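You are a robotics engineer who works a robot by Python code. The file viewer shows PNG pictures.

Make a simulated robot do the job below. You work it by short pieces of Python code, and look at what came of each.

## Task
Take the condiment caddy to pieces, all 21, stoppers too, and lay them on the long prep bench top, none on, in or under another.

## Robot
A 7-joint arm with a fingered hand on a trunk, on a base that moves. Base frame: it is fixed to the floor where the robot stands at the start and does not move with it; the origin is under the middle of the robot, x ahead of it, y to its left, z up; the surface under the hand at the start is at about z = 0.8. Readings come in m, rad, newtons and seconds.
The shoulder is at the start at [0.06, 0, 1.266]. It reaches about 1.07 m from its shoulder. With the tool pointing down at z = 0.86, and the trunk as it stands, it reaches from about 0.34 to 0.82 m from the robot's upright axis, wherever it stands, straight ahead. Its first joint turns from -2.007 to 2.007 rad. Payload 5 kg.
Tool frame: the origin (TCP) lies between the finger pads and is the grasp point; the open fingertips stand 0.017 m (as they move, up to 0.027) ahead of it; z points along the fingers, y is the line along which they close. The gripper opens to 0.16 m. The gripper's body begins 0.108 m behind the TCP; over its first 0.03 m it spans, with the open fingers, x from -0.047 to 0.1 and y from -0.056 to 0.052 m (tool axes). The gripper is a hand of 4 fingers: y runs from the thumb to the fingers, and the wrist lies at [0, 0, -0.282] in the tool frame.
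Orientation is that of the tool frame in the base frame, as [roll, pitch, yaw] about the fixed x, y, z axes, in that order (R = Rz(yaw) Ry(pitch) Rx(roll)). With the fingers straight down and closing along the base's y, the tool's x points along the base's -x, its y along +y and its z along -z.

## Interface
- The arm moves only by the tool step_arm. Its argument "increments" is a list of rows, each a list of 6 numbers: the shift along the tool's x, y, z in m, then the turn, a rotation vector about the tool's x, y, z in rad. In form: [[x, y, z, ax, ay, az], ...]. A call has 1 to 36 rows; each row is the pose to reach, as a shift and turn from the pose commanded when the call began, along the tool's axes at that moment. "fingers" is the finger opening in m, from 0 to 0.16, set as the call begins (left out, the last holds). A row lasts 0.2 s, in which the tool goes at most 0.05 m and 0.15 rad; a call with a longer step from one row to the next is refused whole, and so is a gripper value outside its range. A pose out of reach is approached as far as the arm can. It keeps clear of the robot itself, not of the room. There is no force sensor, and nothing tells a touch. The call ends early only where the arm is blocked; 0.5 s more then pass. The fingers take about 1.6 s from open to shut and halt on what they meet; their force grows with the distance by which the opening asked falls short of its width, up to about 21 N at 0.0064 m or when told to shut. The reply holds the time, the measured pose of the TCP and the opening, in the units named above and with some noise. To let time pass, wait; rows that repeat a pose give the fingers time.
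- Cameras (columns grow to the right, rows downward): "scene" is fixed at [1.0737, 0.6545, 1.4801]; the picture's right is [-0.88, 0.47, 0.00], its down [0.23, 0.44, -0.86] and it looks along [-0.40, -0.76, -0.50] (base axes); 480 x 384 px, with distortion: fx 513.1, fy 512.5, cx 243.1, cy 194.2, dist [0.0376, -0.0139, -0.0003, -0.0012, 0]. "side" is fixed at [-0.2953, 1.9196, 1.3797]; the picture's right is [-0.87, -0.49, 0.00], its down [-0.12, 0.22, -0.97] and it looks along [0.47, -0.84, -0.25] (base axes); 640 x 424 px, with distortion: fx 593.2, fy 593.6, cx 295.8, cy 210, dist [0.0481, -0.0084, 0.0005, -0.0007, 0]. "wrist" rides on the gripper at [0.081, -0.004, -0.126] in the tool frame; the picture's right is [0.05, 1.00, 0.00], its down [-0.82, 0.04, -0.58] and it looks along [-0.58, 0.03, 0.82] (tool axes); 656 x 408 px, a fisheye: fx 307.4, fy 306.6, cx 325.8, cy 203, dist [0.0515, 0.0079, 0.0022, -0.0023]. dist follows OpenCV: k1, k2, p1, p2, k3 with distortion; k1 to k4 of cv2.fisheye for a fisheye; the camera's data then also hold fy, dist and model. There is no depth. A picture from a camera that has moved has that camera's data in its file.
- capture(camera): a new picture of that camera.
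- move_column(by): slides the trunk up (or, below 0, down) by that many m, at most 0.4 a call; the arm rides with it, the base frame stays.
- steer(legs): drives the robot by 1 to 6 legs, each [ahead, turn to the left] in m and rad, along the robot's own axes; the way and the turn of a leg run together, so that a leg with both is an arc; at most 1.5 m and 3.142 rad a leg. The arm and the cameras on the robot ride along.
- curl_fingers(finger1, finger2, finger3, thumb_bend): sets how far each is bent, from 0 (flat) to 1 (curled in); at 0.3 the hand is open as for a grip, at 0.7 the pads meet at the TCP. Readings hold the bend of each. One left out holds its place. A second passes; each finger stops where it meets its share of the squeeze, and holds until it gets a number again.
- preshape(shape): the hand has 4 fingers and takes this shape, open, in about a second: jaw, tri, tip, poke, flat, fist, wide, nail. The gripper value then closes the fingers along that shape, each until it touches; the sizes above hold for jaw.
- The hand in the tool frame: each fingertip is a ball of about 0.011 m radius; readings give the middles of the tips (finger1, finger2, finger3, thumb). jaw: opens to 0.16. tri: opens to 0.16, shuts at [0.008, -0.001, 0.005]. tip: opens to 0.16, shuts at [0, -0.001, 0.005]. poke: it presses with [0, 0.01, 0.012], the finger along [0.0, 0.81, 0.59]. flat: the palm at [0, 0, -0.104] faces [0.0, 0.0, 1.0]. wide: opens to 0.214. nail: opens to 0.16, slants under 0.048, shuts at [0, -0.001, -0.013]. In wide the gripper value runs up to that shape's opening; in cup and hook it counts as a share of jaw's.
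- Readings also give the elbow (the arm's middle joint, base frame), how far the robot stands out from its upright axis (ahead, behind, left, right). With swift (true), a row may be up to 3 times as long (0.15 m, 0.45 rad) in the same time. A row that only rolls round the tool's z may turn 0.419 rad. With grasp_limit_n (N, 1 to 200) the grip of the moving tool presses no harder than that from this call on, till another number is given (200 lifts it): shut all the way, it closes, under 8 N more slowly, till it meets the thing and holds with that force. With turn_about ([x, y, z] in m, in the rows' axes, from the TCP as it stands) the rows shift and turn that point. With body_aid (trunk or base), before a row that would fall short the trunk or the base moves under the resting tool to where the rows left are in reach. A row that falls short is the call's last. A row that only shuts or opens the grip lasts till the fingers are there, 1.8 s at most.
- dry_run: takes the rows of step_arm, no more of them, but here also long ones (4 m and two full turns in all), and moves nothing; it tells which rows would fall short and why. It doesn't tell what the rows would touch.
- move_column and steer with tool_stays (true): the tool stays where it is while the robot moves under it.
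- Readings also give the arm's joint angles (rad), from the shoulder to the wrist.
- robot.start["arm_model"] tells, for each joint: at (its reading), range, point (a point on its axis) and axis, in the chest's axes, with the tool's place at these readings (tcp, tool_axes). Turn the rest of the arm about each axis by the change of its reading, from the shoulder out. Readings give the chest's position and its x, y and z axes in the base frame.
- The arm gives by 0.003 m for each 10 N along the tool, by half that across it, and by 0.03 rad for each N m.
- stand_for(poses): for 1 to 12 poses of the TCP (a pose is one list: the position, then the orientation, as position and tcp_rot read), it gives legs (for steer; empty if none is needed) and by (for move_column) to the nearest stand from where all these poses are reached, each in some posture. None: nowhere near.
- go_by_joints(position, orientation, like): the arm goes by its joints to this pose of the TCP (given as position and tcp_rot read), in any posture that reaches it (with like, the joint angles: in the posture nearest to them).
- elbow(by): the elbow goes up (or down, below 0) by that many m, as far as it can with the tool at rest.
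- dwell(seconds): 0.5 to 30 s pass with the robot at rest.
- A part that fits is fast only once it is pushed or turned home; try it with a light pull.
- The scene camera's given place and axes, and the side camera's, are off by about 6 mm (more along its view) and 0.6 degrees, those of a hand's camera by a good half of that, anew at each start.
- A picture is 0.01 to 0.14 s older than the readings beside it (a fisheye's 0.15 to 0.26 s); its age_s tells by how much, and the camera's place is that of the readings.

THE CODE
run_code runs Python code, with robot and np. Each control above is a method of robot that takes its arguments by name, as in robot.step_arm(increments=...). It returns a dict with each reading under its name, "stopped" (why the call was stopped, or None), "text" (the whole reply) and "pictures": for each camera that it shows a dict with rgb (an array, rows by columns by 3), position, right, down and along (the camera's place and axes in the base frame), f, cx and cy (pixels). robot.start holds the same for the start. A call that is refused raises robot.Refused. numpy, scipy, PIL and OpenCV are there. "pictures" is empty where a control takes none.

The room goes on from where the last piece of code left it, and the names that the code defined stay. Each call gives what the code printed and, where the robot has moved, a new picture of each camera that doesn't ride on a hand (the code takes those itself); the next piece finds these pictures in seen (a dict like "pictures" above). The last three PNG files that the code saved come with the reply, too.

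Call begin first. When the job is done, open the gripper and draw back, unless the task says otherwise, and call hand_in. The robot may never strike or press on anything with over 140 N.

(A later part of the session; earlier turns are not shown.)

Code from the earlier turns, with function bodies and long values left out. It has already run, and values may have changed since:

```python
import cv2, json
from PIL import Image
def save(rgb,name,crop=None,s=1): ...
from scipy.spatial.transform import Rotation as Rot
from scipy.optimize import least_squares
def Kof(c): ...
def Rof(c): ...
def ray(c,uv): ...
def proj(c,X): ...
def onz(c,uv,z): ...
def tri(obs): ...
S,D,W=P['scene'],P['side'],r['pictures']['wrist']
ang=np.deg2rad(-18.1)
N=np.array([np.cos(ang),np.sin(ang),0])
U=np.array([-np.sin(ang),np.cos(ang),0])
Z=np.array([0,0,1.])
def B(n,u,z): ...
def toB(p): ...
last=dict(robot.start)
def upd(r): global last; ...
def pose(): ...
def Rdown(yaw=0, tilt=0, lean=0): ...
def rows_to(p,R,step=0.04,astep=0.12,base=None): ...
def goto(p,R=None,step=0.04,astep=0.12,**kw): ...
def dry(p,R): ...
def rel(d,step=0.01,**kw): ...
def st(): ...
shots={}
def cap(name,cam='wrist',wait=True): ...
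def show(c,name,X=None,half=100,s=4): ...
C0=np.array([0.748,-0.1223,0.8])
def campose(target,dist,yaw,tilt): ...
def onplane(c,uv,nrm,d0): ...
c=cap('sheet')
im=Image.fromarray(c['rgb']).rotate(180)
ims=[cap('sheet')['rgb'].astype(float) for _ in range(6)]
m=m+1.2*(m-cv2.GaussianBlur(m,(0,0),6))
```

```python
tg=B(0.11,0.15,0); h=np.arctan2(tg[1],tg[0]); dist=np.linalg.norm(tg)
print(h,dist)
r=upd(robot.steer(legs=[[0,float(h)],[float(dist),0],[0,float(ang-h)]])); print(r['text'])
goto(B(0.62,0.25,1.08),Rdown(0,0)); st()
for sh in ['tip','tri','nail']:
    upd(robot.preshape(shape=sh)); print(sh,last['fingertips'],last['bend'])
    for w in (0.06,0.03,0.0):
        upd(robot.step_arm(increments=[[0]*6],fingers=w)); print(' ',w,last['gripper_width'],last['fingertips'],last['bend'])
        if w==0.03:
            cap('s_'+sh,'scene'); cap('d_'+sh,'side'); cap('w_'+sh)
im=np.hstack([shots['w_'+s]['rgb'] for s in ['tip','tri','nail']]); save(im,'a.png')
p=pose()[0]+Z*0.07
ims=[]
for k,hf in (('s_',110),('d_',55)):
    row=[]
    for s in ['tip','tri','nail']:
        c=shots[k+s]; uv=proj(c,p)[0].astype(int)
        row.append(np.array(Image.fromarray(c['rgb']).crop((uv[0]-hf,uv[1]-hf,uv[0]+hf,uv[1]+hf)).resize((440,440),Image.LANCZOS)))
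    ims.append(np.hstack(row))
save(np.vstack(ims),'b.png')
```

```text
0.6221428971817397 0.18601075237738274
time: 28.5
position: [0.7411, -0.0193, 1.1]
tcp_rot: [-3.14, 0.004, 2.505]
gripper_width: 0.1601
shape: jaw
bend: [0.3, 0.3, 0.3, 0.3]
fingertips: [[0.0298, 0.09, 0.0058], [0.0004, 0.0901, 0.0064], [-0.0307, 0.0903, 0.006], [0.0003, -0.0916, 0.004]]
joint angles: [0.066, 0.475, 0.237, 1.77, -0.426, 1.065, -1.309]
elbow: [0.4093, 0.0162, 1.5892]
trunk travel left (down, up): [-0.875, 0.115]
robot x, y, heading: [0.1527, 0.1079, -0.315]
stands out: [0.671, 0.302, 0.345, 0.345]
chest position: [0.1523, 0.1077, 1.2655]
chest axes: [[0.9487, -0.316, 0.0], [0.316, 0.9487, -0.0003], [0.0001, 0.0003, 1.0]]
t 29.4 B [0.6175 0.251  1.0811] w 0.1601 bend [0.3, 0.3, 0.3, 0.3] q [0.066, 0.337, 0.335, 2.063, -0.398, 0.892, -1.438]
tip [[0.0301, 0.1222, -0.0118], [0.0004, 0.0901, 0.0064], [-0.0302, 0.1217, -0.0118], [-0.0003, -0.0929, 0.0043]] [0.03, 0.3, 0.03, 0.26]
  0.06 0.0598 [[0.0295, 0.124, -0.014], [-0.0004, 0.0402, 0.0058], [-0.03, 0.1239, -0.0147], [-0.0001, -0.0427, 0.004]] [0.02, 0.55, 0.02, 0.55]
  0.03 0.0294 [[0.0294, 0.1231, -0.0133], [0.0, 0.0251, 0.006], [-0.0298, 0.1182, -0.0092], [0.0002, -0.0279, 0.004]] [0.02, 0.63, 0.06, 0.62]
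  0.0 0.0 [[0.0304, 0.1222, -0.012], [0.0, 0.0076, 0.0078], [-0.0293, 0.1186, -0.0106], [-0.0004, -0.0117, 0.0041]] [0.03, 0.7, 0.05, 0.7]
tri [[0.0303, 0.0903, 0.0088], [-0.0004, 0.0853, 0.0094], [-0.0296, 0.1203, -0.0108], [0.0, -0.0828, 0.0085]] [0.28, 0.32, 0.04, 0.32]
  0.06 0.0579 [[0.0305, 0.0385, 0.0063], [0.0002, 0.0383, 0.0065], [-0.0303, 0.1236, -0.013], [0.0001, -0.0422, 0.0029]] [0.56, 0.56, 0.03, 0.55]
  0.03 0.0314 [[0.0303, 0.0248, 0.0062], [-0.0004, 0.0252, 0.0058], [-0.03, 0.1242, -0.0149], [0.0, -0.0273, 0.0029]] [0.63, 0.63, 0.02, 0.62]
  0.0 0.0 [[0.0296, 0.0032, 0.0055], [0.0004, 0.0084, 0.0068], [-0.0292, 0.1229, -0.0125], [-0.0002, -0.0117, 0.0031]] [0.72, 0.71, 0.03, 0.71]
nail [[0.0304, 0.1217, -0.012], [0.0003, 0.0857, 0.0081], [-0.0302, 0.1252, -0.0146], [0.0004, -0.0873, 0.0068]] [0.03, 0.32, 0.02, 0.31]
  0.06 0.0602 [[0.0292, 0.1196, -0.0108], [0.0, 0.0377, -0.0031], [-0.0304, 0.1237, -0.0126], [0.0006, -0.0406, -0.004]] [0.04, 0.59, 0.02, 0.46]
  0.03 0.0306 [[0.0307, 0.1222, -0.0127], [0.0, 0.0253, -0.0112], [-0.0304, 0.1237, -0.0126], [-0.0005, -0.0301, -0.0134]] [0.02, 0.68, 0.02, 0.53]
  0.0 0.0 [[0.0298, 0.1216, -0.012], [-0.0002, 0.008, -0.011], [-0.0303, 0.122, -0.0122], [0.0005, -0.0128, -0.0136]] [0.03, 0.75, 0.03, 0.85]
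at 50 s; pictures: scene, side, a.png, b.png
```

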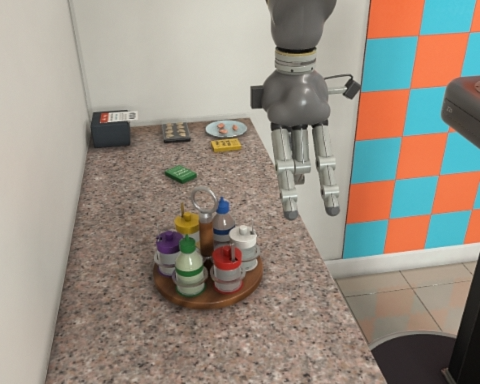

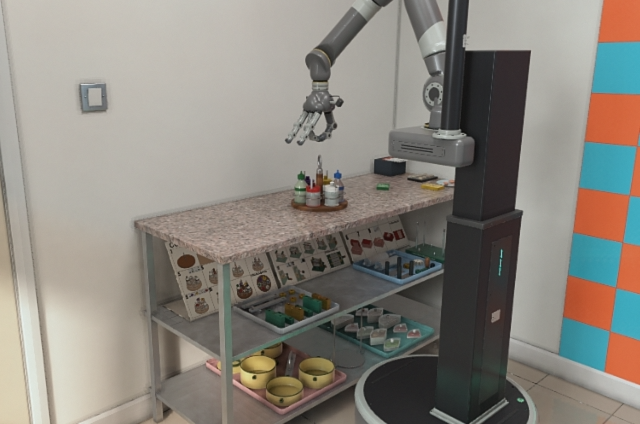

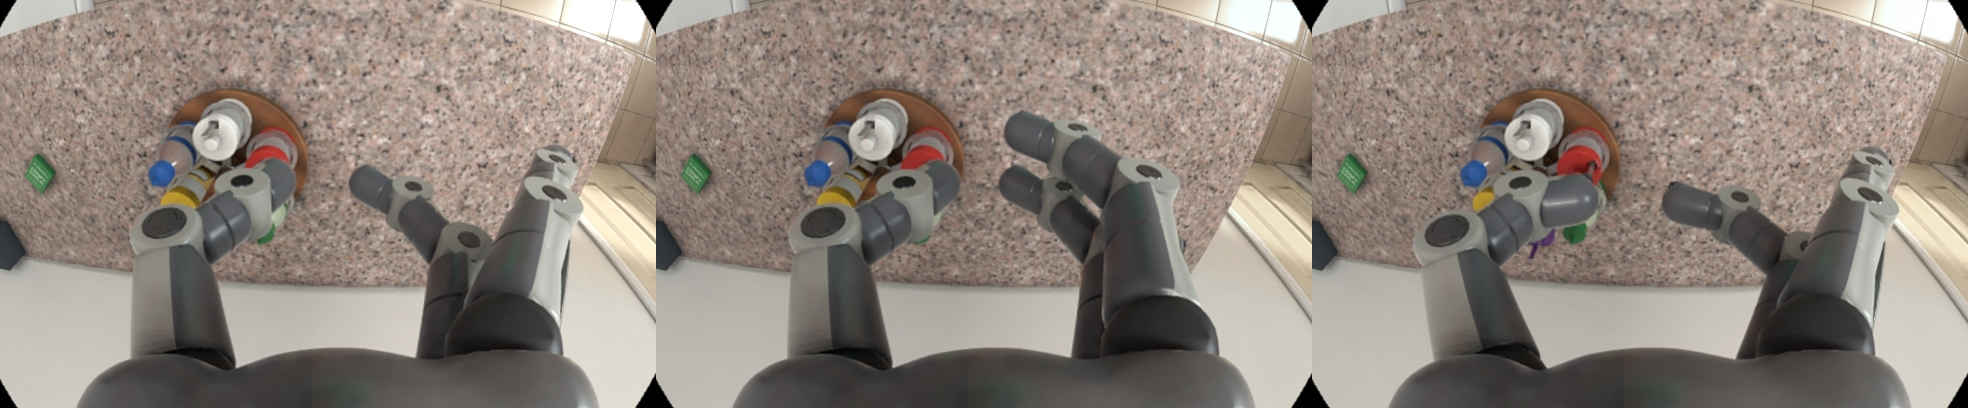

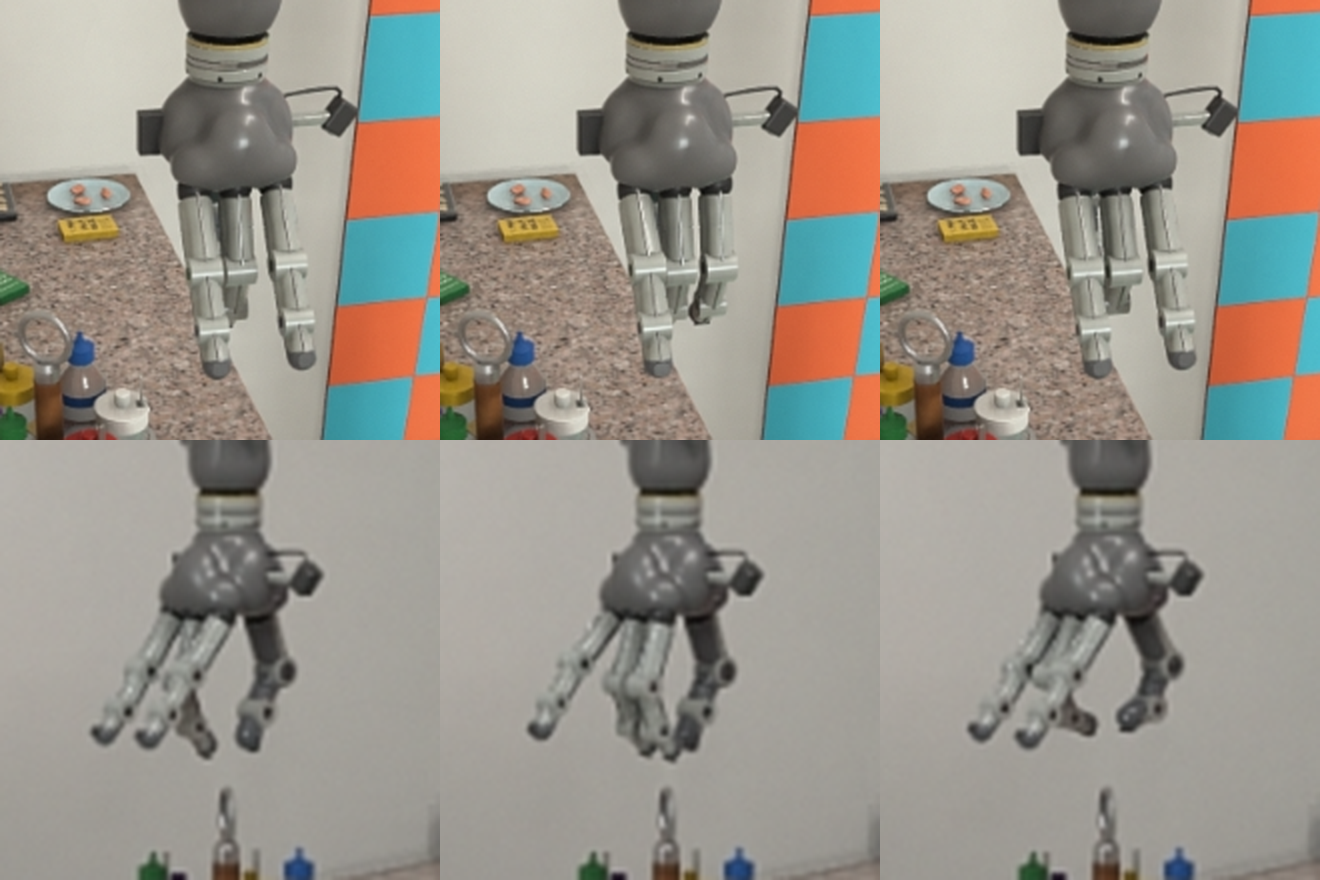

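```python
upd(robot.preshape(shape='wide'))
def capn(name,n=3,cam='wrist'):
    cs=[robot.capture(camera=cam)['pictures'][cam] for _ in range(n+1)][1:]
    c=dict(cs[0]); c['rgb']=np.mean([x['rgb'] for x in cs],0).round().astype(np.uint8)
    c['position']=np.mean([x['position'] for x in cs],0)
    Rm=Rot.from_matrix([Rof(x) for x in cs]).mean().as_matrix()
    c['right'],c['down'],c['along']=Rm.T
    c['spread']=np.std([x['position'] for x in cs],0); c['pose']=pose(); c['tips']=last['fingertips']
    shots[name]=c; return c
views=[(0,0,0.34),(45,0,0.34),(90,0,0.34),(135,0,0.34),(90,20,0.36),(45,20,0.36),(0,-25,0.33),(-45,0,0.34),(-90,0,0.34),(-135,0,0.34),(-90,20,0.36),(-45,20,0.36)]
T=C0+Z*0.10
for i,(y,t,d) in enumerate(views):
    p,R=campose(T,d,y,t)
    if p[2]<1.06: p=p+Z*(1.06-p[2])
    tx=dry(p,R)
    if not tx.startswith('every'): print(i,tx[:200]); continue
    goto(p,R,step=0.045,astep=0.14); robot.dwell(seconds=0.5)
    c=capn('k%d'%i); print(i,toB(p),c['spread'],last['joint angles'])
ks=[k for k in shots if k.startswith('k')]
def crop(c,X,half,s=1,flip=False):
    uv=proj(c,X)[0]; x0=int(round(uv[0]-half)); y0=int(round(uv[1]-half))
    return np.array(Image.fromarray(c['rgb']).crop((x0,y0,x0+2*half,y0+2*half)).resize((int(2*half*s),int(2*half*s)),Image.LANCZOS))
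def grid(ims,nc):
    ims=list(ims)
    while len(ims)%nc: ims.append(np.zeros_like(ims[0]))
    return np.vstack([np.hstack(ims[i:i+nc]) for i in range(0,len(ims),nc)])
save(grid([crop(shots[k],T,110,2) for k in ks],4),'a.png')
```

```text
0 [0.6342 0.1102 1.06  ] [0. 0. 0.] [0.314, 0.386, 0.271, 2.047, -0.374, 0.846, -1.752]
1 [0.6721 0.0308 1.06  ] [0. 0. 0.] [0.555, 0.501, 0.401, 1.888, -0.508, 0.937, -2.628]
2 would fall short: row 1 (row 1: joint 7 at its end (1 is at the shoulder); short by 0.014 m and 0.122 rad; another posture of the arm reaches the last pose; with body_aid the robot looks for a place f
3 would fall short: row 1 (row 1: joint 7 at its end (1 is at the shoulder); short by 0.088 m and 0.855 rad; another posture of the arm reaches the last pose; with body_aid the robot looks for a place f
4 would fall short: row 1 (row 1: joint 7 at its end (1 is at the shoulder); short by 0.044 m and 0.314 rad; another posture of the arm reaches the last pose; with body_aid the robot looks for a place f
5 [ 0.6291 -0.013   1.06  ] [0. 0. 0.] [1.189, 0.496, 0.771, 2.105, -0.178, 0.649, -3.018]
6 [0.7109 0.1105 1.0762] [0. 0. 0.] [0.25, 0.829, 0.309, 1.318, -0.768, 1.772, -2.032]
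7 [0.6636 0.1931 1.06  ] [0. 0. 0.] [0.113, 0.44, 0.246, 1.958, -0.382, 0.883, -0.803]
8 [0.743  0.2309 1.06  ] [0. 0. 0.] [-0.098, 0.604, 0.065, 1.658, -0.326, 1.031, -0.099]
9 [0.8259 0.2015 1.06  ] [0. 0. 0.] [-0.159, 0.792, -0.122, 1.325, -0.227, 1.211, 0.471]
10 [0.7424 0.2923 1.06  ] [0. 0. 0.] [-0.459, 0.709, -0.089, 1.518, -0.651, 1.255, 0.194]
11 [0.6198 0.2361 1.06  ] [0. 0. 0.] [-0.417, 0.3, -0.023, 2.227, -0.792, 0.653, -0.037]
at 70 s; pictures: scene, side, a.png
```

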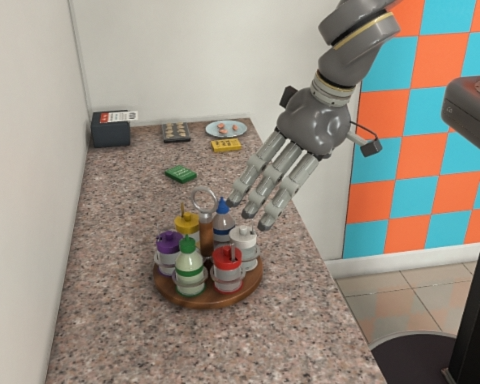

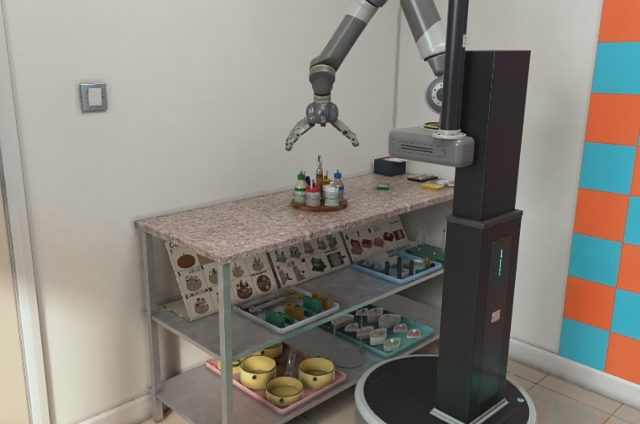

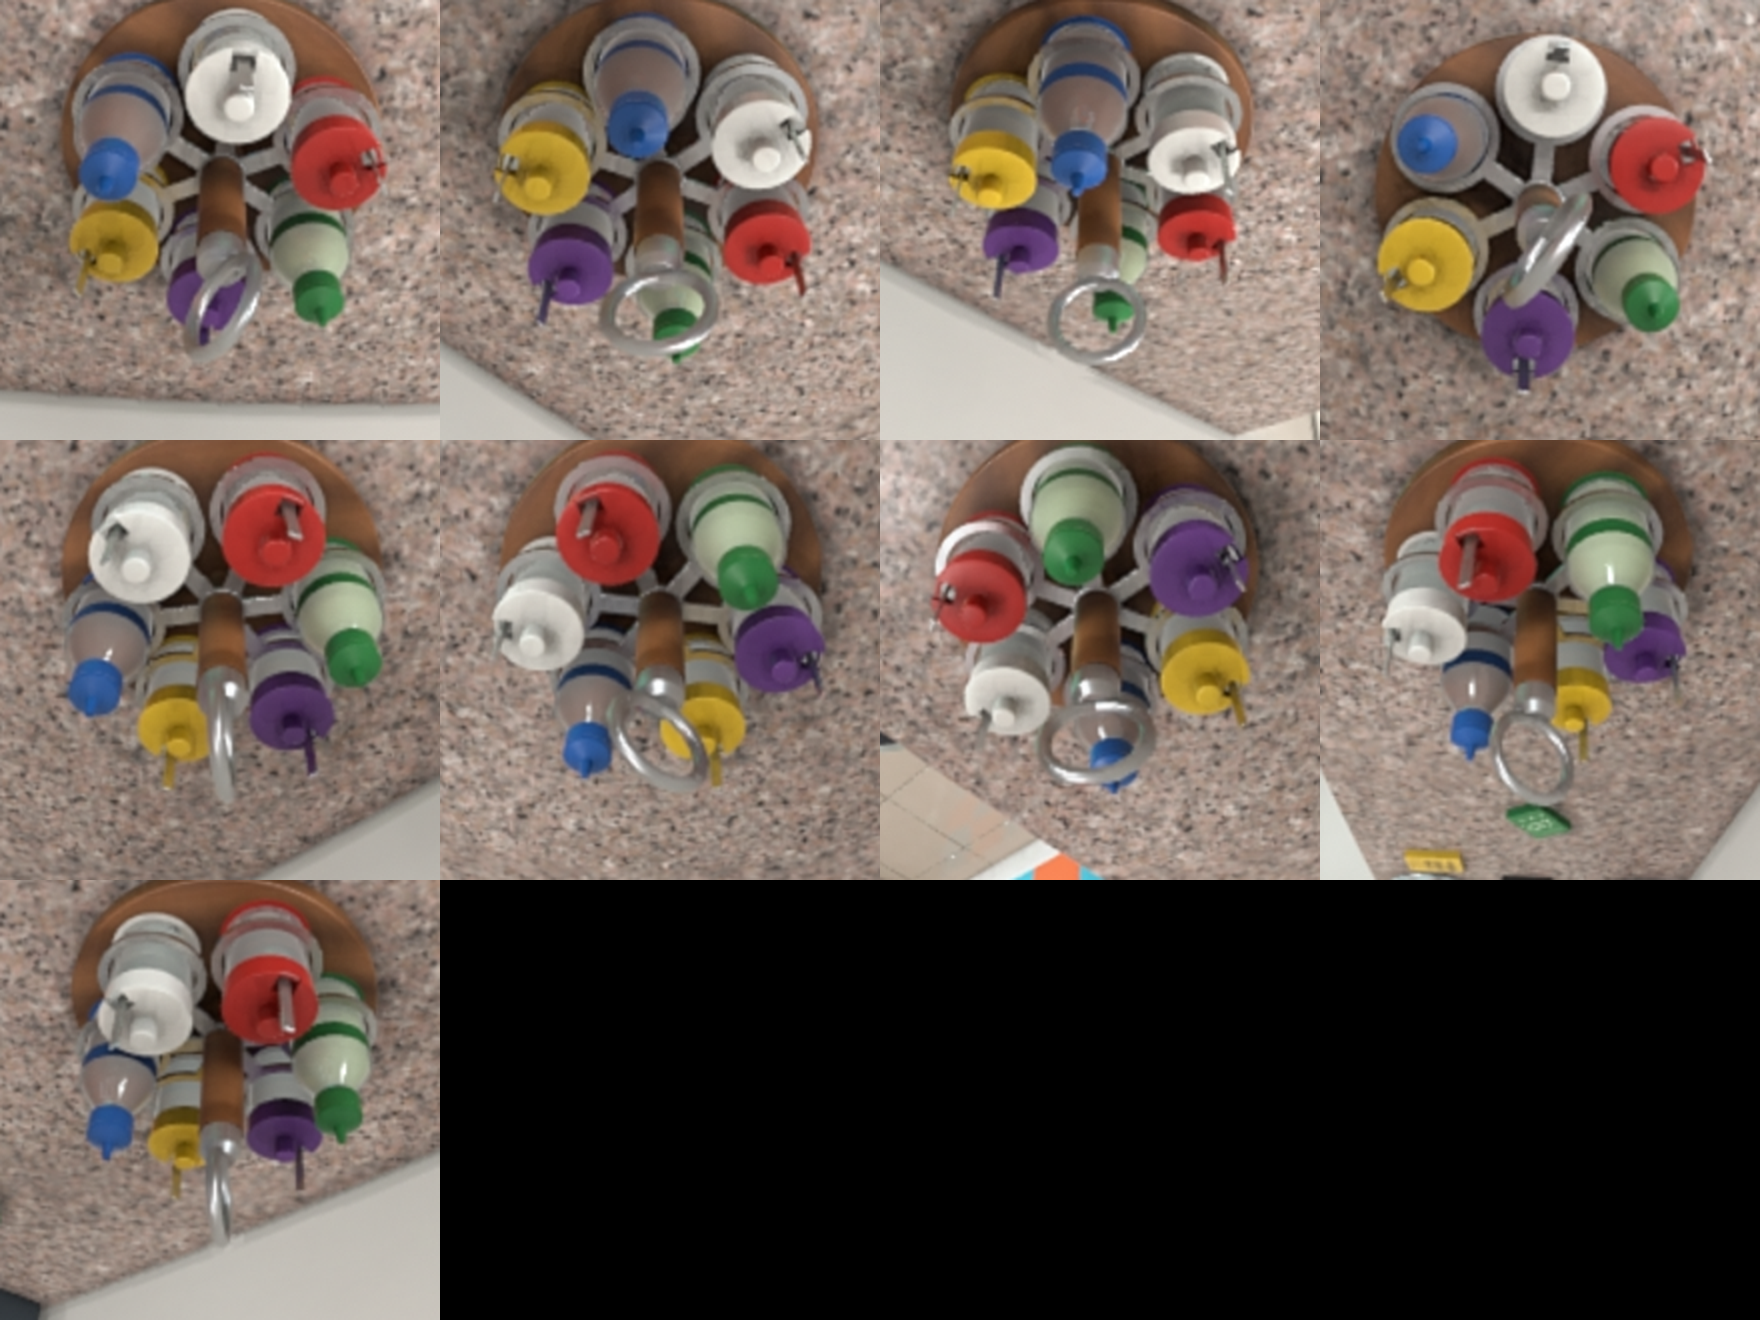

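```python
def rect(c,z,n0,n1,u0,u1,res):
    nn=np.arange(n1,n0,-res); uu=np.arange(u1,u0,-res)
    G=nn[:,None,None]*N+uu[None,:,None]*U+z*Z
    uv=proj(c,G.reshape(-1,3)).reshape(len(nn),len(uu),2).astype(np.float32)
    return cv2.remap(c['rgb'],uv[...,0],uv[...,1],cv2.INTER_CUBIC,borderValue=0),G,uv
def corr(c,x):
    d=dict(c); Rc=Rof(c); d['position']=c['position']+Rc@x[:3]
    d['right'],d['down'],d['along']=(Rc@Rot.from_rotvec(x[3:6]).as_matrix()).T
    return d
def matches(cams,z):
    Rr=[rect(c,z,0.52,1.03,-0.25,0.55,0.001) for c in cams]
    gs=[cv2.GaussianBlur(cv2.cvtColor(a[0],cv2.COLOR_RGB2GRAY).astype(np.float32),(0,0),1.0) for a in Rr]
    M=[];h=18;m=12
    for i in range(len(cams)):
      for j in range(i+1,len(cams)):
        for y in range(h+m,gs[i].shape[0]-h-m,30):
          for x in range(h+m,gs[i].shape[1]-h-m,30):
            G=Rr[i][1][y,x]
            if np.linalg.norm((G-C0)[:2])<0.14: continue
            ok=all(25<a[2][y,x,0]<630 and 15<a[2][y,x,1]<330 for a in (Rr[i],Rr[j]))
            if not ok: continue
            t=gs[i][y-h:y+h+1,x-h:x+h+1]
            if t.std()<4: continue
            res=cv2.matchTemplate(gs[j][y-h-m:y+h+m+1,x-h-m:x+h+m+1],t,cv2.TM_CCOEFF_NORMED)
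            _,mx,_,(a,b)=cv2.minMaxLoc(res)
            if mx<0.8 or a in (0,2*m) or b in (0,2*m): continue
            da=0.5*(res[b,a-1]-res[b,a+1])/(res[b,a-1]-2*res[b,a]+res[b,a+1]); db=0.5*(res[b-1,a]-res[b+1,a])/(res[b-1,a]-2*res[b,a]+res[b+1,a])
            G2=G-U*0.001*(a+da-m)-N*0.001*(b+db-m)
            M.append((i,j,*proj(cams[i],G)[0],*proj(cams[j],G2)[0]))
    return np.array(M)
names=ks+['v0','v1']
cams=[shots[k] for k in names]
M=matches(cams,0.8); print(len(M))
def resid(x,per=False):
    cs=[corr(c,x) for c in cams]
    if per: cs=[corr(c,x[7+6*i:13+6*i]) for i,c in enumerate(cs)]
    A=np.zeros((len(M),3));Bq=A.copy()
    for i,c in enumerate(cs):
        s=M[:,0]==i
        if s.any(): A[s]=onz(c,M[s,2:4],x[6])
        s=M[:,1]==i
        if s.any(): Bq[s]=onz(c,M[s,4:6],x[6])
    e=((A-Bq)[:,:2]*1000).ravel()
    if per: e=np.r_[e,(x[7:].reshape(-1,6)/np.array([.0005]*3+[.002]*3)).ravel()*2]
    return e
x0=np.r_[np.zeros(6),0.8]
print(np.sqrt(np.mean(resid(x0)**2)))
s=least_squares(resid,x0,loss='soft_l1',x_scale=0.001); print(s.x,np.sqrt(np.mean(s.fun**2)),np.median(np.abs(s.fun)))
s2=least_squares(lambda x:resid(x,True),np.r_[s.x,np.zeros(6*len(cams))],loss='soft_l1',x_scale=0.001); print(s2.x[:7],np.median(np.abs(s2.fun))); print(s2.x[7:].reshape(-1,6)*1000)
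```

```text
7136
2.8676071850389966
[-0.0014  0.0024 -0.0059  0.0012  0.0087 -0.004   0.8002] 1.6154052723585304 0.9590827668328888
[ 0.0009  0.002  -0.0067 -0.0014  0.0038  0.0003  0.8013] 0.09434667986513157
[[ 0.2338 -0.1767  0.0933 -0.6175 -1.6601 -0.1386]
 [-0.2406 -0.453   0.8107  0.3006 -1.3801 -1.916 ]
 [-0.0127 -0.0142  0.3181 -1.1845 -2.3304 -0.2234]
 [ 0.4418 -0.0578 -0.4862  0.1035  0.7434  0.1514]
 [-0.0354  0.0393  0.5451 -0.3294  1.1212  0.6441]
 [-0.0943  1.4521 -0.5297  4.9154  0.629   0.5546]
 [ 0.0262  0.9042 -0.8149  0.7524 -2.6258  1.5378]
 [ 1.4477 -0.1788  0.1402  0.9964  1.4309  0.5974]
 [-1.1171 -0.6976 -0.5307 -0.6141  1.4131 -1.8511]
 [-0.0053  0.0493  0.6743  0.0549  4.2077  0.1993]
 [-0.112   0.8519 -0.3044 -0.7575 -3.3325 -0.7541]]
at 70 s; pictures: none, as the robot has not moved
```

```python
XC=s2.x[:6].copy(); ZB=float(s2.x[6])
CC={k:corr(corr(c,XC),s2.x[7+6*i:13+6*i]) for i,(k,c) in enumerate(zip(names,cams))}
MAPB=(0.51,1.05,-0.45,0.75,0.001)
def mosaic(cs):
    L=[];Wt=[]
    for c in cs:
        im,G,uv=rect(c,ZB,*MAPB)
        g=cv2.cvtColor(im,cv2.COLOR_RGB2GRAY).astype(np.float32)
        d=np.linalg.norm(G-c['position'],axis=2); w=((c['position'][2]-ZB)/d**3)**3
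        ok=(uv[...,0]>25)&(uv[...,0]<630)&(uv[...,1]>3)&(uv[...,1]<335)
        gb=cv2.GaussianBlur(g,(0,0),1.2); hp=gb-cv2.GaussianBlur(g,(0,0),8)
        f=im.astype(np.float32); rg=cv2.GaussianBlur(f[...,0]/(f[...,1]+1),(0,0),5); sd=np.sqrt(cv2.GaussianBlur(hp**2,(0,0),6))
        ok&=(rg>1.06)&(rg<1.32)&(sd>3)
        ok=cv2.erode(ok.astype(np.uint8),np.ones((11,11)))>0
        L.append(hp);Wt.append(w*ok)
    L=np.array(L);Wt=np.array(Wt)
    return (L*Wt).sum(0)/(Wt.sum(0)+1e-9),G
MAP,MG=mosaic(list(CC.values()))
def loc(c0,verbose=True):
    c=corr(c0,XC); cb=c
    for it,m in enumerate((12,4)):
        im,G,uv=rect(c,ZB,*MAPB)
        g=cv2.cvtColor(im,cv2.COLOR_RGB2GRAY).astype(np.float32); g=cv2.GaussianBlur(g,(0,0),1.2)-cv2.GaussianBlur(g,(0,0),8)
        h=16;O=[];X=[]
        for y in range(h+m,g.shape[0]-h-m,20):
            for x in range(h+m,g.shape[1]-h-m,20):
                if not(15<uv[y,x,0]<640 and 10<uv[y,x,1]<345): continue
                t=g[y-h:y+h+1,x-h:x+h+1]
                if t.std()<3 or MAP[y,x]==0: continue
                res=cv2.matchTemplate(MAP[y-h-m:y+h+m+1,x-h-m:x+h+m+1].astype(np.float32),t,cv2.TM_CCOEFF_NORMED)
                _,mx,_,(a,b)=cv2.minMaxLoc(res)
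                if mx<0.75 or a in (0,2*m) or b in (0,2*m): continue
                da=0.5*(res[b,a-1]-res[b,a+1])/(res[b,a-1]-2*res[b,a]+res[b,a+1]); db=0.5*(res[b-1,a]-res[b+1,a])/(res[b-1,a]-2*res[b,a]+res[b+1,a])
                X.append(G[y,x]-U*0.001*(a+da-m)-N*0.001*(b+db-m)); O.append(uv[y,x])
        if len(O)<12:
            if verbose: print('loc: few matches',len(O))
            return c
        O=np.array(O,float);X=np.array(X)
        f=lambda x:np.r_[(proj(corr(cb,x),X)-O).ravel()/0.3,x/np.array([.001]*3+[.003]*3)]
        s=least_squares(f,np.zeros(6),loss='soft_l1',x_scale=0.001); c=corr(cb,s.x)
    if verbose: print('loc n',len(O),'dpos mm',toB(c['position']-cb['position'])*1000,'rot mrad',s.x[3:]*1000,'res px',round(float(np.median(np.abs(s.fun)))*0.3,2))
    return c
save(np.clip(MAP*3+128,0,255).astype(np.uint8),'a.png')
_=loc(shots['k1']);_=loc(shots['k7'])
def zoom(c,X,half,s,lines=(),pts=()):
    uv=proj(c,X)[0]; x0=int(round(uv[0]-half)); y0=int(round(uv[1]-half))
    im=np.array(Image.fromarray(c['rgb']).crop((x0,y0,x0+2*half,y0+2*half)).resize((int(2*half*s),int(2*half*s)),Image.LANCZOS))
    f=lambda Y:((proj(c,Y)-[x0,y0]+0.5)*s-0.5)
    for L in lines: cv2.polylines(im,[np.round(f(L)*8).astype(np.int32)],False,(0,255,255),1,cv2.LINE_AA,3)
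    for q in pts: cv2.circle(im,tuple(np.round(f(q)[0]*8).astype(int).tolist()),16,(255,0,255),-1,cv2.LINE_AA,3)
    c['_z']=(x0,y0,s)
    return im
def px(c,x,y,ox=0,oy=0):
    x0,y0,s=c['_z']; return ((x-ox+0.5)/s-0.5+x0,(y-oy+0.5)/s-0.5+y0)
save(np.hstack([zoom(CC['k6'],T,100,4.5),zoom(CC['k11'],T,100,4.5)]),'b.png')
save(np.hstack([zoom(CC['k5'],T,100,4.5),zoom(CC['k10'],T,100,4.5)]),'c.png')
```

```text
loc n 773 dpos mm [ 0.2626 -0.1867 -0.9838] rot mrad [ 0.1564 -1.2308 -1.9402] res px 0.04
loc n 773 dpos mm [ 0.2473 -0.3505 -0.4051] rot mrad [-0.1822  1.2167  0.5928] res px 0.04
at 70 s; pictures: a.png, b.png, c.png
```

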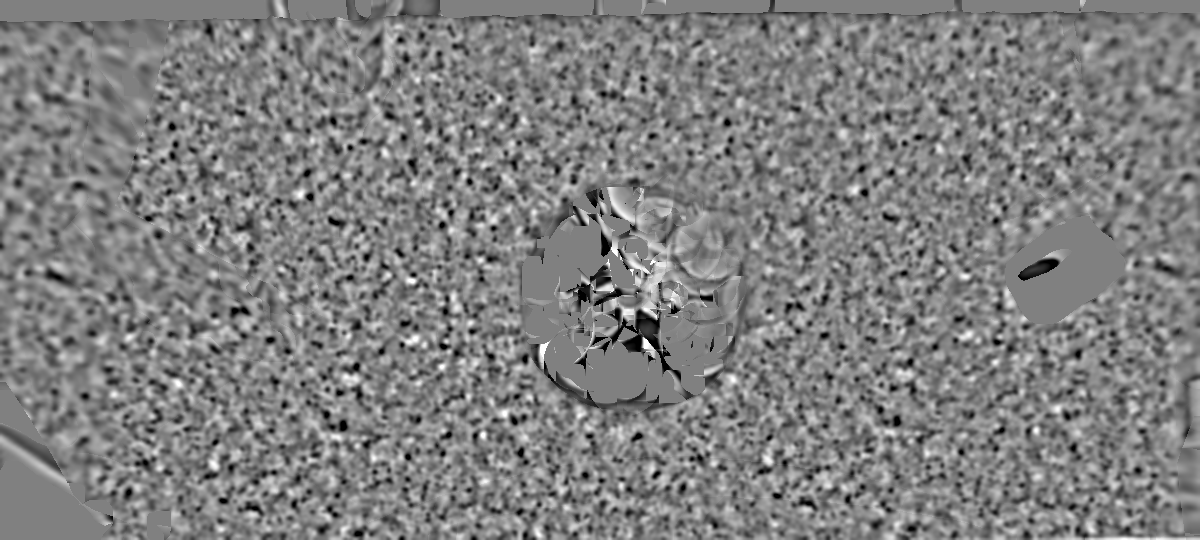

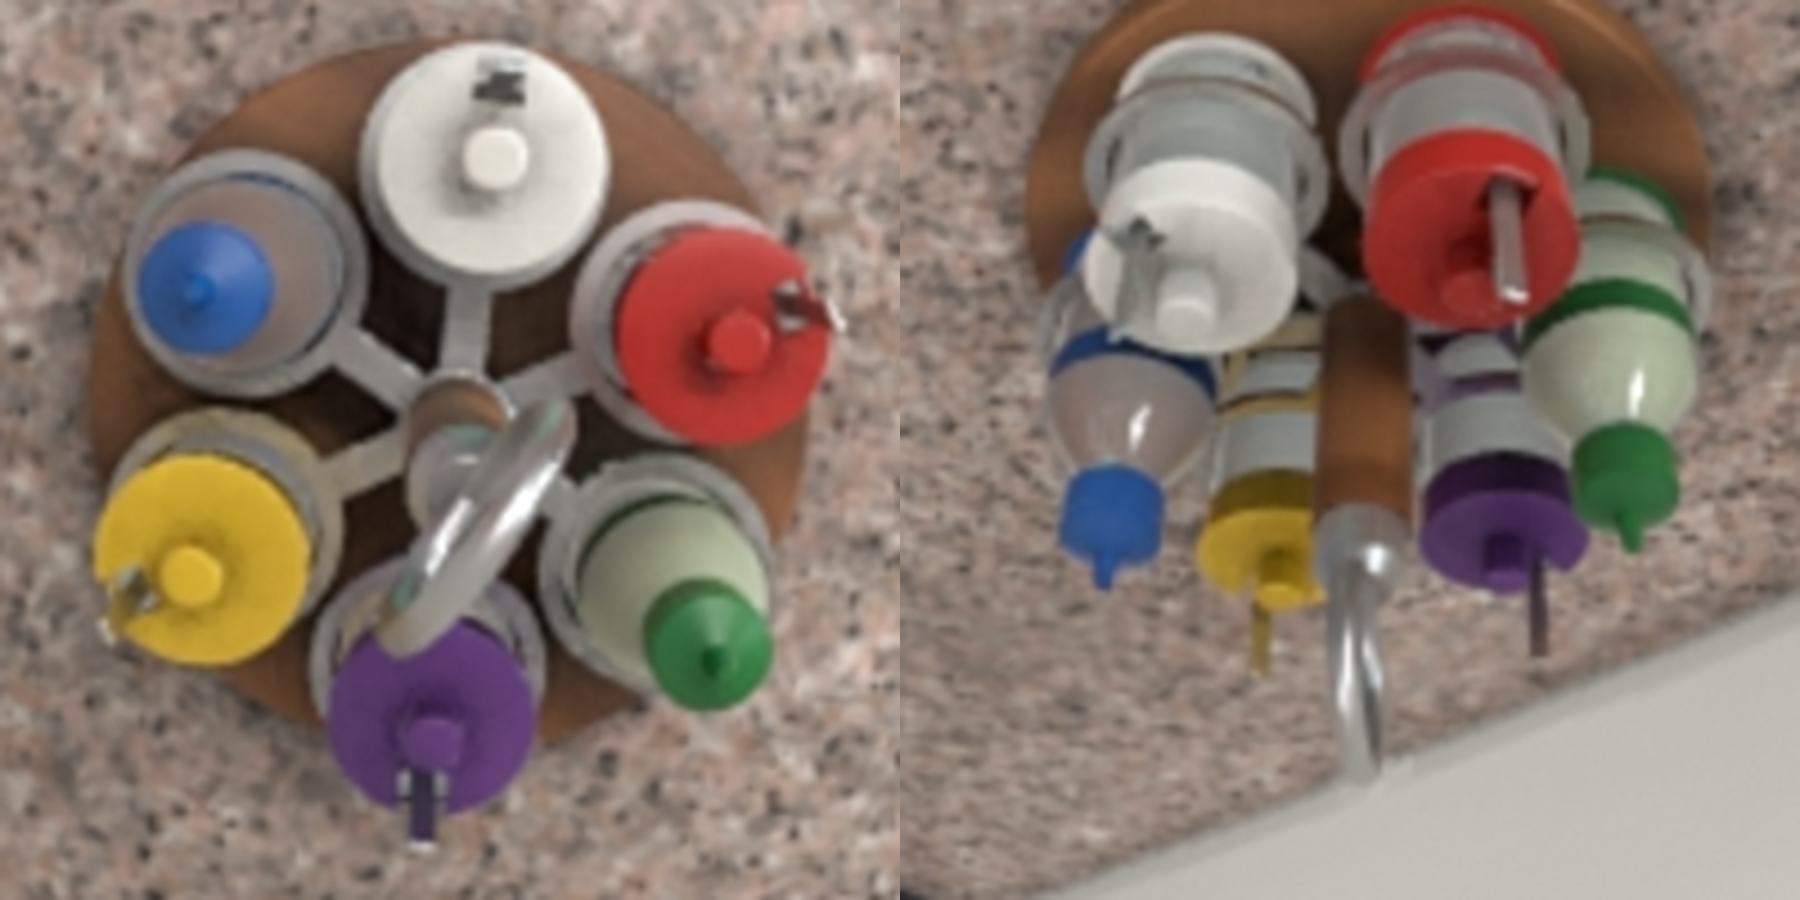

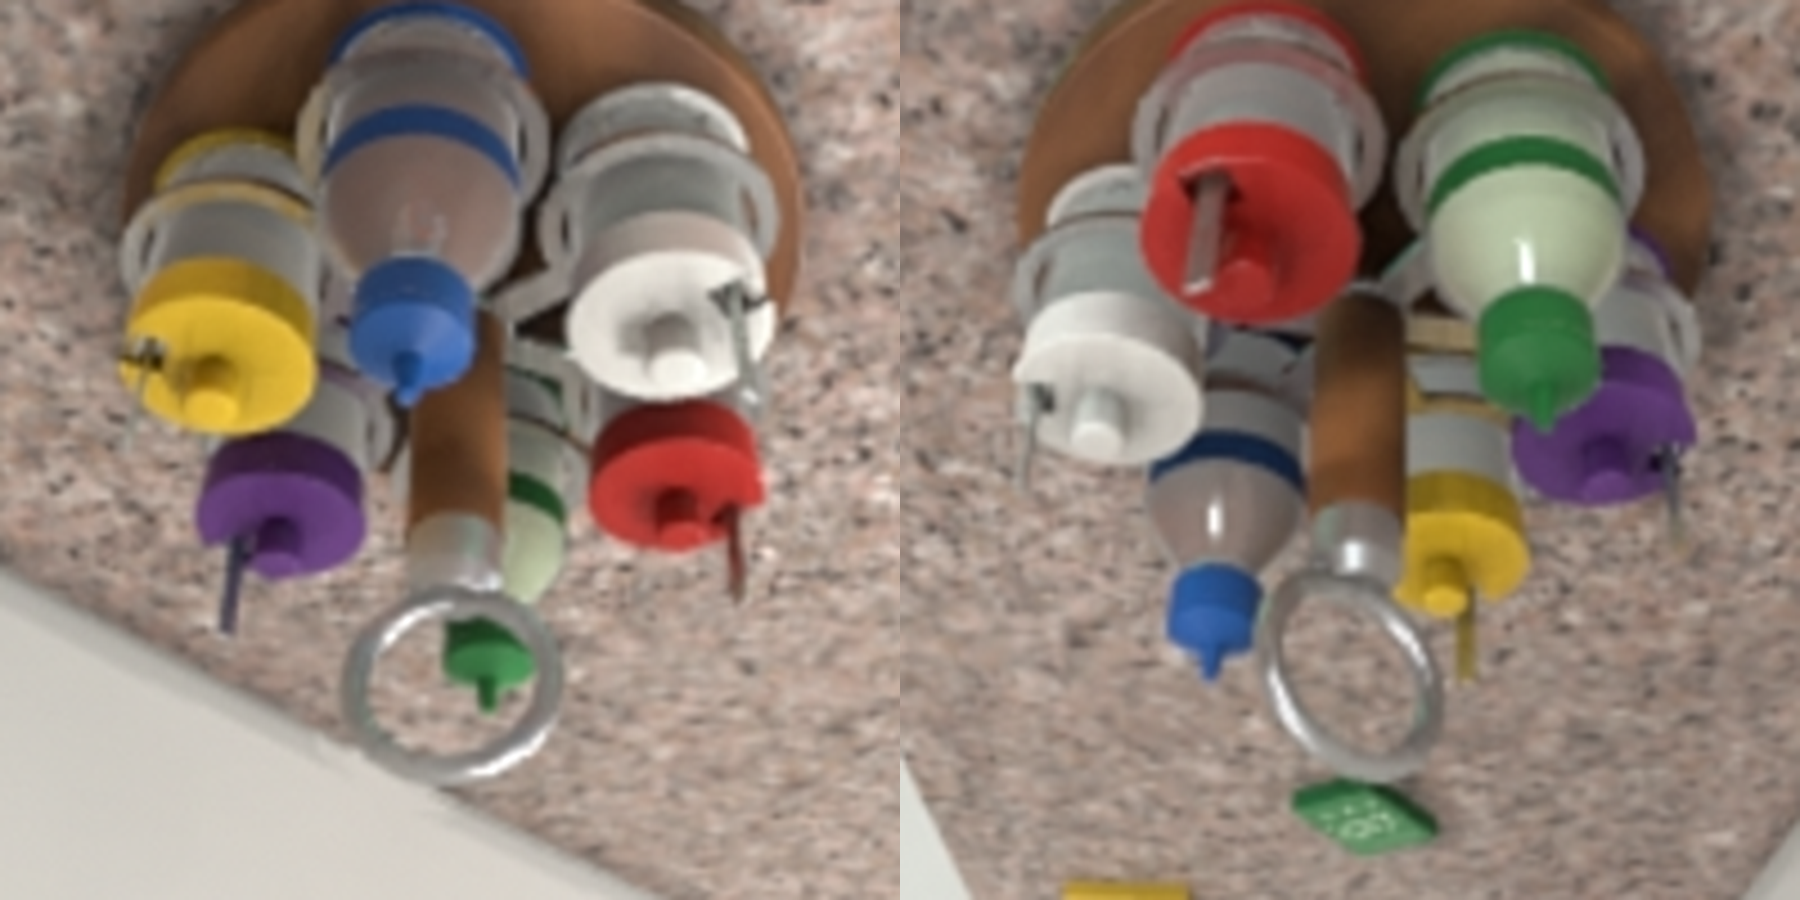

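```python
def trz(obs):
    X,e=tri([(CC[k],px(CC[k],x,y,900 if x>=900 else 0)) for k,x,y in obs]); return X,e
F={
'white':[('k6',495,158),('k11',1184,322),('k5',679,370),('k10',1099,436)],
'red':[('k6',738,341),('k11',1470,298),('k5',682,530),('k10',1245,297)],
'yellow':[('k6',190,576),('k11',1280,594),('k5',212,406),('k10',1445,598)],
'purple':[('k6',430,744),('k11',1504,578),('k5',277,562),('k10',1606,488)],
'blue':[('k6',194,292),('k11',1103,584),('k5',404,400),('k10',1211,675)],
'green':[('k6',714,668),('k11',1633,546),('k5',489,706),('k10',1546,427)],
'sp_red':[('k6',836,318),('k11',1512,296),('k5',737,598),('k10',1198,287)],
'sp_purple':[('k6',422,847),('k11',1539,654),('k5',227,632),('k10',1680,547)],
'sp_yellow':[('k6',108,632),('k11',1260,673),('k5',131,443),('k10',1467,680)],
'sp_white':[('k11',1122,336),('k5',755,410),('k10',1026,487)],
'ringc':[('k6',480,528),('k11',1354,680),('k5',455,684),('k10',1352,675)],
}
PT={}
for k,o in F.items():
    PT[k],e=trz(o); print(k,toB(PT[k]),e)
cen=np.mean([PT[k] for k in ['white','red','yellow','purple','blue','green']],0); cen[2]=0; print(toB(cen))
for k in PT:
    d=toB(PT[k]-cen); print(k,round(np.hypot(d[0],d[1]),4),round(np.rad2deg(np.arctan2(d[1],d[0])),1))
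def circ(p,r,z=None,n=48):
    t=np.linspace(0,2*np.pi,n); p=np.array(p,float).copy()
    if z is not None: p[2]=z
    return p+r*(np.cos(t)[:,None]*N+np.sin(t)[:,None]*U)
L=[circ(cen,0.11,ZB+0.016),circ(cen,0.012,0.94),circ(cen,0.012,0.955)]
for k in ['white','red','yellow','purple']:
    L+=[circ(PT[k],0.0065),circ(PT[k],0.026,PT[k][2]-0.012),circ(PT[k],0.026,PT[k][2]-0.028)]
for k in ['blue','green']:
    L+=[circ(PT[k],0.0135,PT[k][2]-0.018),circ(PT[k],0.0135,PT[k][2]-0.032)]
a=np.deg2rad(-42); e=np.cos(a)*N+np.sin(a)*U; t=np.linspace(0,2*np.pi,40)
L+=[PT['ringc']+0.024*(np.cos(t)[:,None]*e+np.sin(t)[:,None]*Z)]
save(np.hstack([zoom(CC['k6'],T,100,4.5,L),zoom(CC['k11'],T,100,4.5,L)]),'b.png')
save(np.hstack([zoom(CC['v1'],T,125,3.6,L),zoom(CC['k10'],T,100,4.5,L)]),'c.png')
```

```text
white [0.6779 0.124  0.9059] [0.0004, 0.0008, 0.0007, 0.0009]
red [0.7182 0.1826 0.9069] [0.0011, 0.0006, 0.002, 0.0016]
yellow [0.7816 0.0541 0.9051] [0.0005, 0.0003, 0.0005, 0.0002]
purple [0.822  0.1142 0.9057] [0.001, 0.0005, 0.0005, 0.0004]
blue [0.7103 0.0595 0.9415] [0.0006, 0.0005, 0.001, 0.0003]
green [0.7902 0.1778 0.9408] [0.0018, 0.0013, 0.001, 0.0013]
sp_red [0.7103 0.2008 0.9249] [0.0013, 0.0004, 0.0014, 0.0007]
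sp_purple [0.8417 0.1127 0.9243] [0.001, 0.0008, 0.0007, 0.0004]
sp_yellow [0.7905 0.0372 0.9245] [0.0002, 0.0004, 0.0005, 0.0005]
sp_white [0.6598 0.1273 0.9275] [0.0014, 0.0011, 0.0018]
ringc [0.7497 0.1193 0.9759] [0.0011, 0.0013, 0.001, 0.0004]
[0.7501 0.1187 0.    ]
white 0.0723 175.8
red 0.0714 116.5
yellow 0.0719 -63.9
purple 0.0721 -3.6
blue 0.0713 -123.9
green 0.0714 55.8
sp_red 0.0912 115.8
sp_purple 0.0918 -3.7
sp_yellow 0.091 -63.6
sp_white 0.0907 174.6
ringc 0.0007 125.4
at 70 s; pictures: b.png, c.png
```

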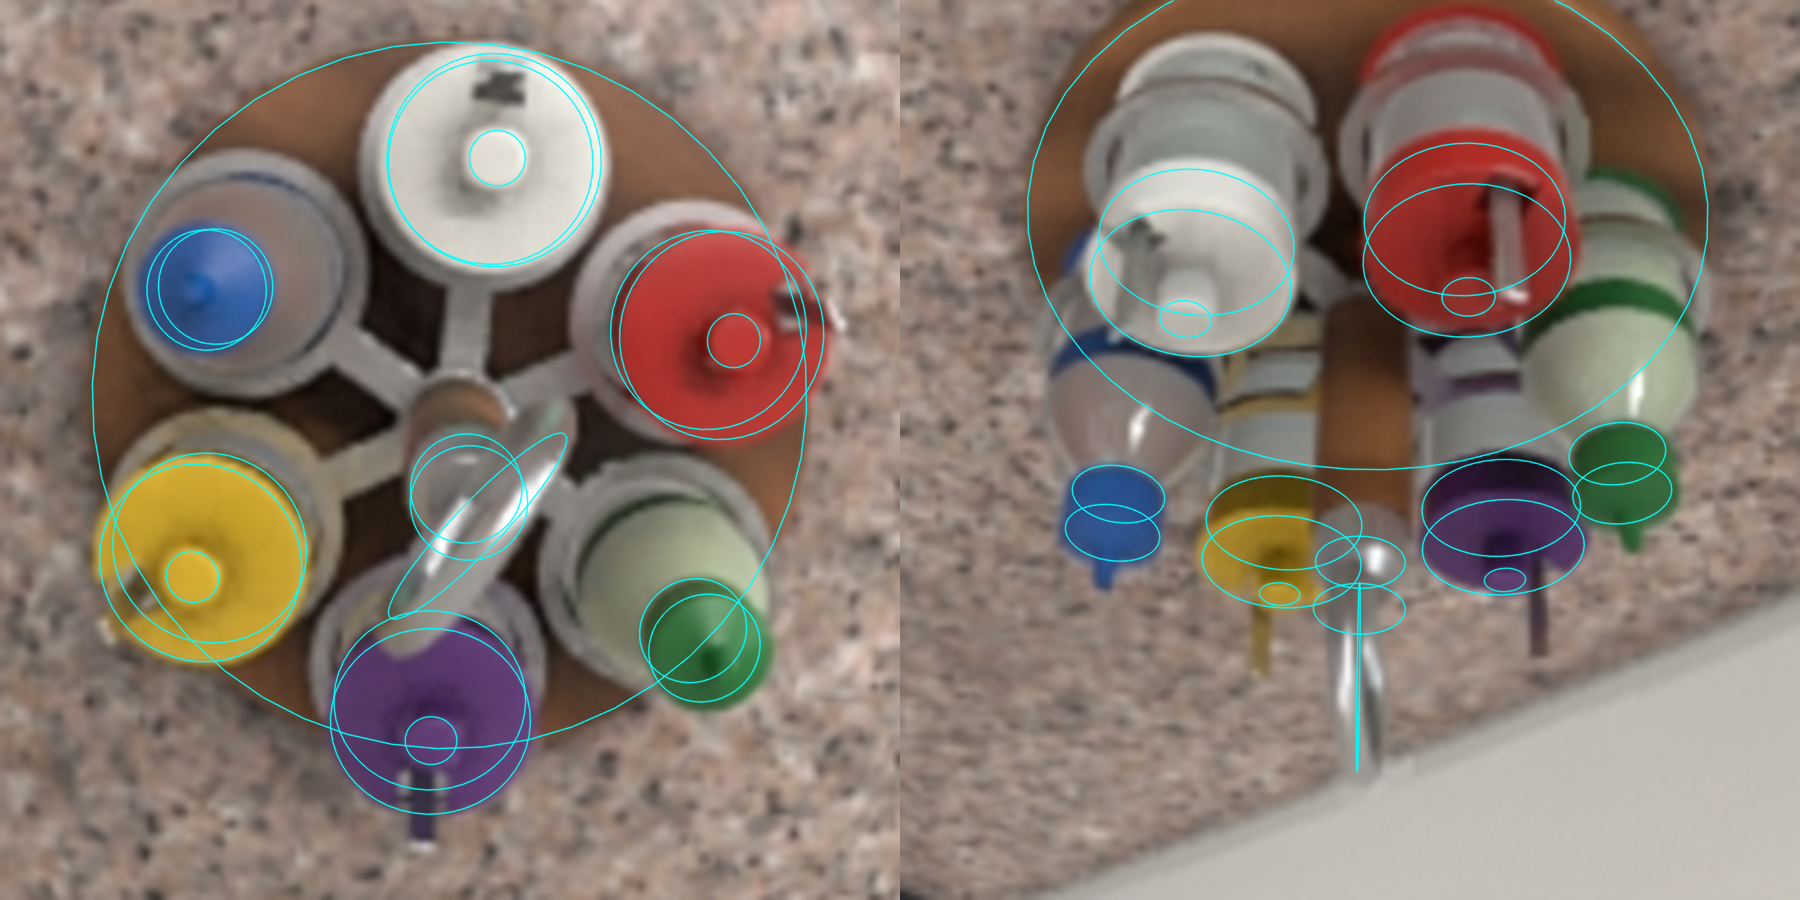

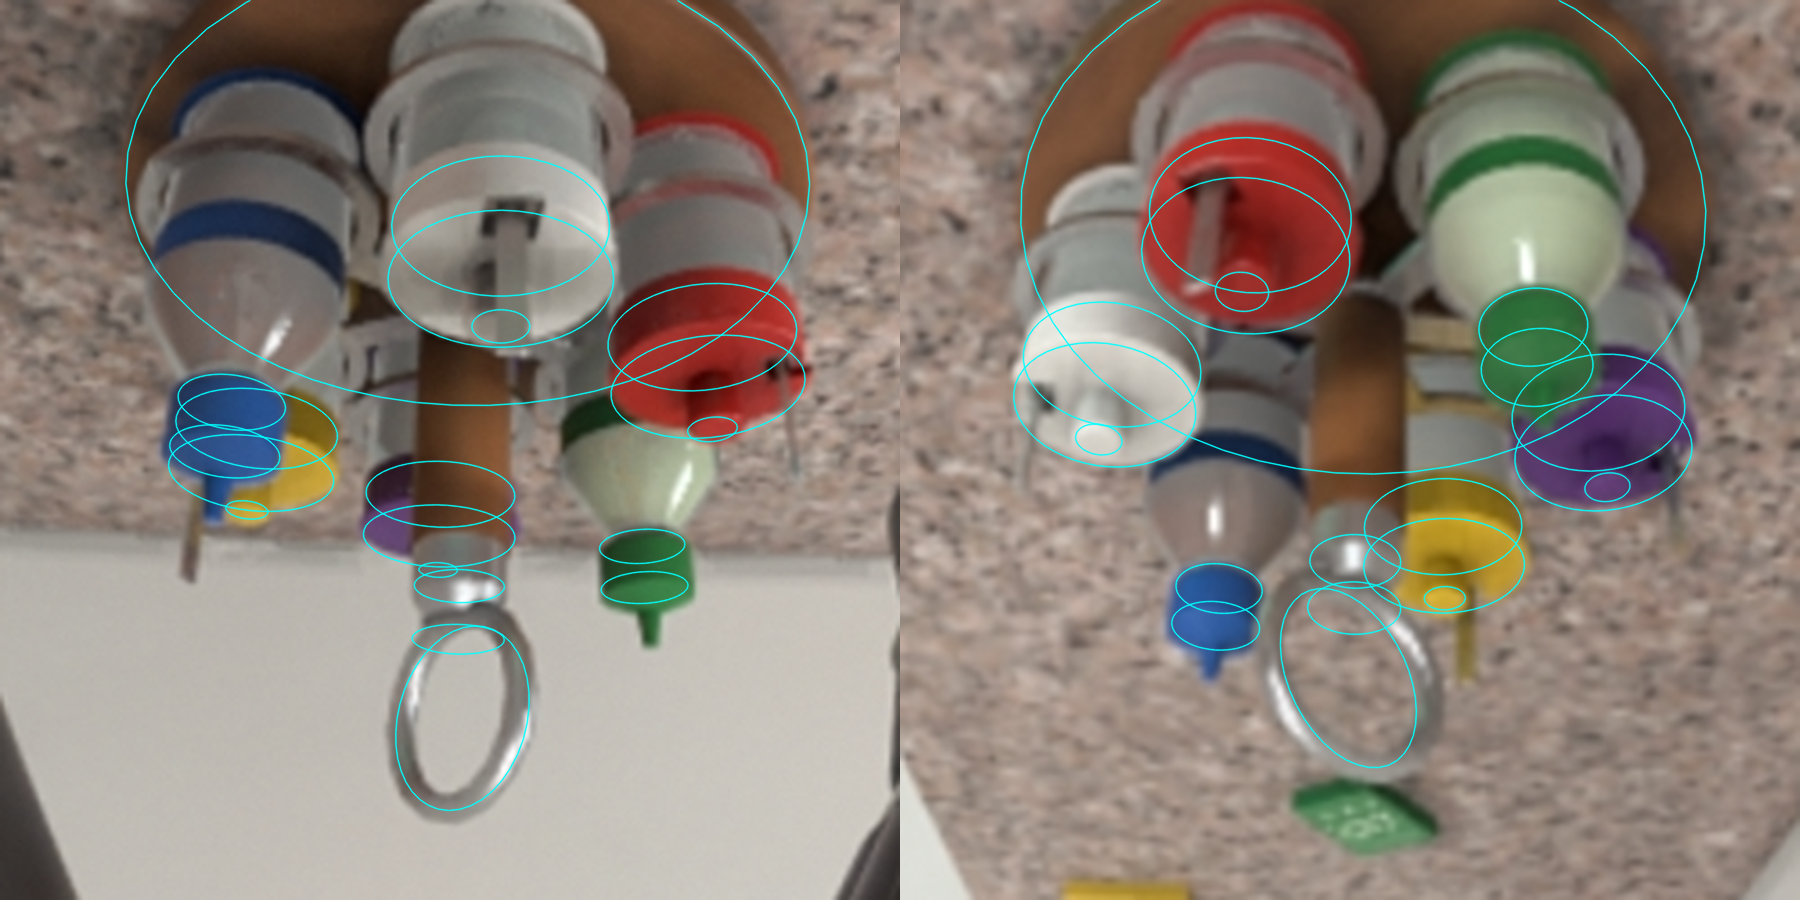

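```python
def sph(c,X,r):
    d=X-c['position']; d/=np.linalg.norm(d); a=np.cross(d,[0.3,0.2,0.9]); a/=np.linalg.norm(a); b=np.cross(d,a)
    t=np.linspace(0,2*np.pi,40); return X+r*(np.cos(t)[:,None]*a+np.sin(t)[:,None]*b)
def tipsW(c):
    p,R=c['pose']; return p+np.array(c['tips'])@R.T
def tiplines(c,idx=(1,3)): return [sph(c,tipsW(c)[i],0.011) for i in idx]
def look(name,n=2):
    upd(robot.dwell(seconds=0.5)); c0=capn(name,n); c=loc(c0); CC[name]=c
    cn=corr(c0,XC)   # true tool pose from the located camera
    dR=Rof(c)@Rof(cn).T; p,R=c0['pose']
    c['pose']=(c['position']+dR@(p-cn['position']),dR@R)
    return c
def pol(a,r=0.072,z=0): a=np.deg2rad(a); return cen+r*(np.cos(a)*N+np.sin(a)*U)+z*Z
# yaw such that tool +y points at bench angle b: yaw=b-90
goto(cen+Z*1.08,Rdown(-34))
upd(robot.preshape(shape='tip'))
goto(cen+Z*1.03,Rdown(-34),fingers=0.045)
upd(robot.step_arm(increments=[[0]*6],fingers=0.045))
c=look('h0'); st(); print(toB(c['pose'][0]),last['fingertips'])
L=tiplines(c)+[circ(cen,0.0125,0.93),circ(cen,0.0125,0.945),np.array([cen+Z*0.9,cen+Z*1.03])]
save(zoom(c,cen+Z*1.0,150,3.5,L),'a.png')
```

```text
loc n 581 dpos mm [-1.1349  0.451   0.8754] rot mrad [-1.0035 -1.9517 -1.2757] res px 0.05
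t 74.7 B [0.7507 0.118  1.0325] w 0.0468 bend [0.03, 0.6, 0.01, 0.58] q [0.176, 0.654, 0.166, 1.662, -0.389, 0.977, -1.196]
[0.7495 0.1181 1.0335] [[0.0293, 0.1207, -0.0108], [0.001, 0.0308, 0.005], [-0.0304, 0.1237, -0.0144], [0.0005, -0.0371, 0.0036]]
at 75 s; pictures: scene, side, a.png
```

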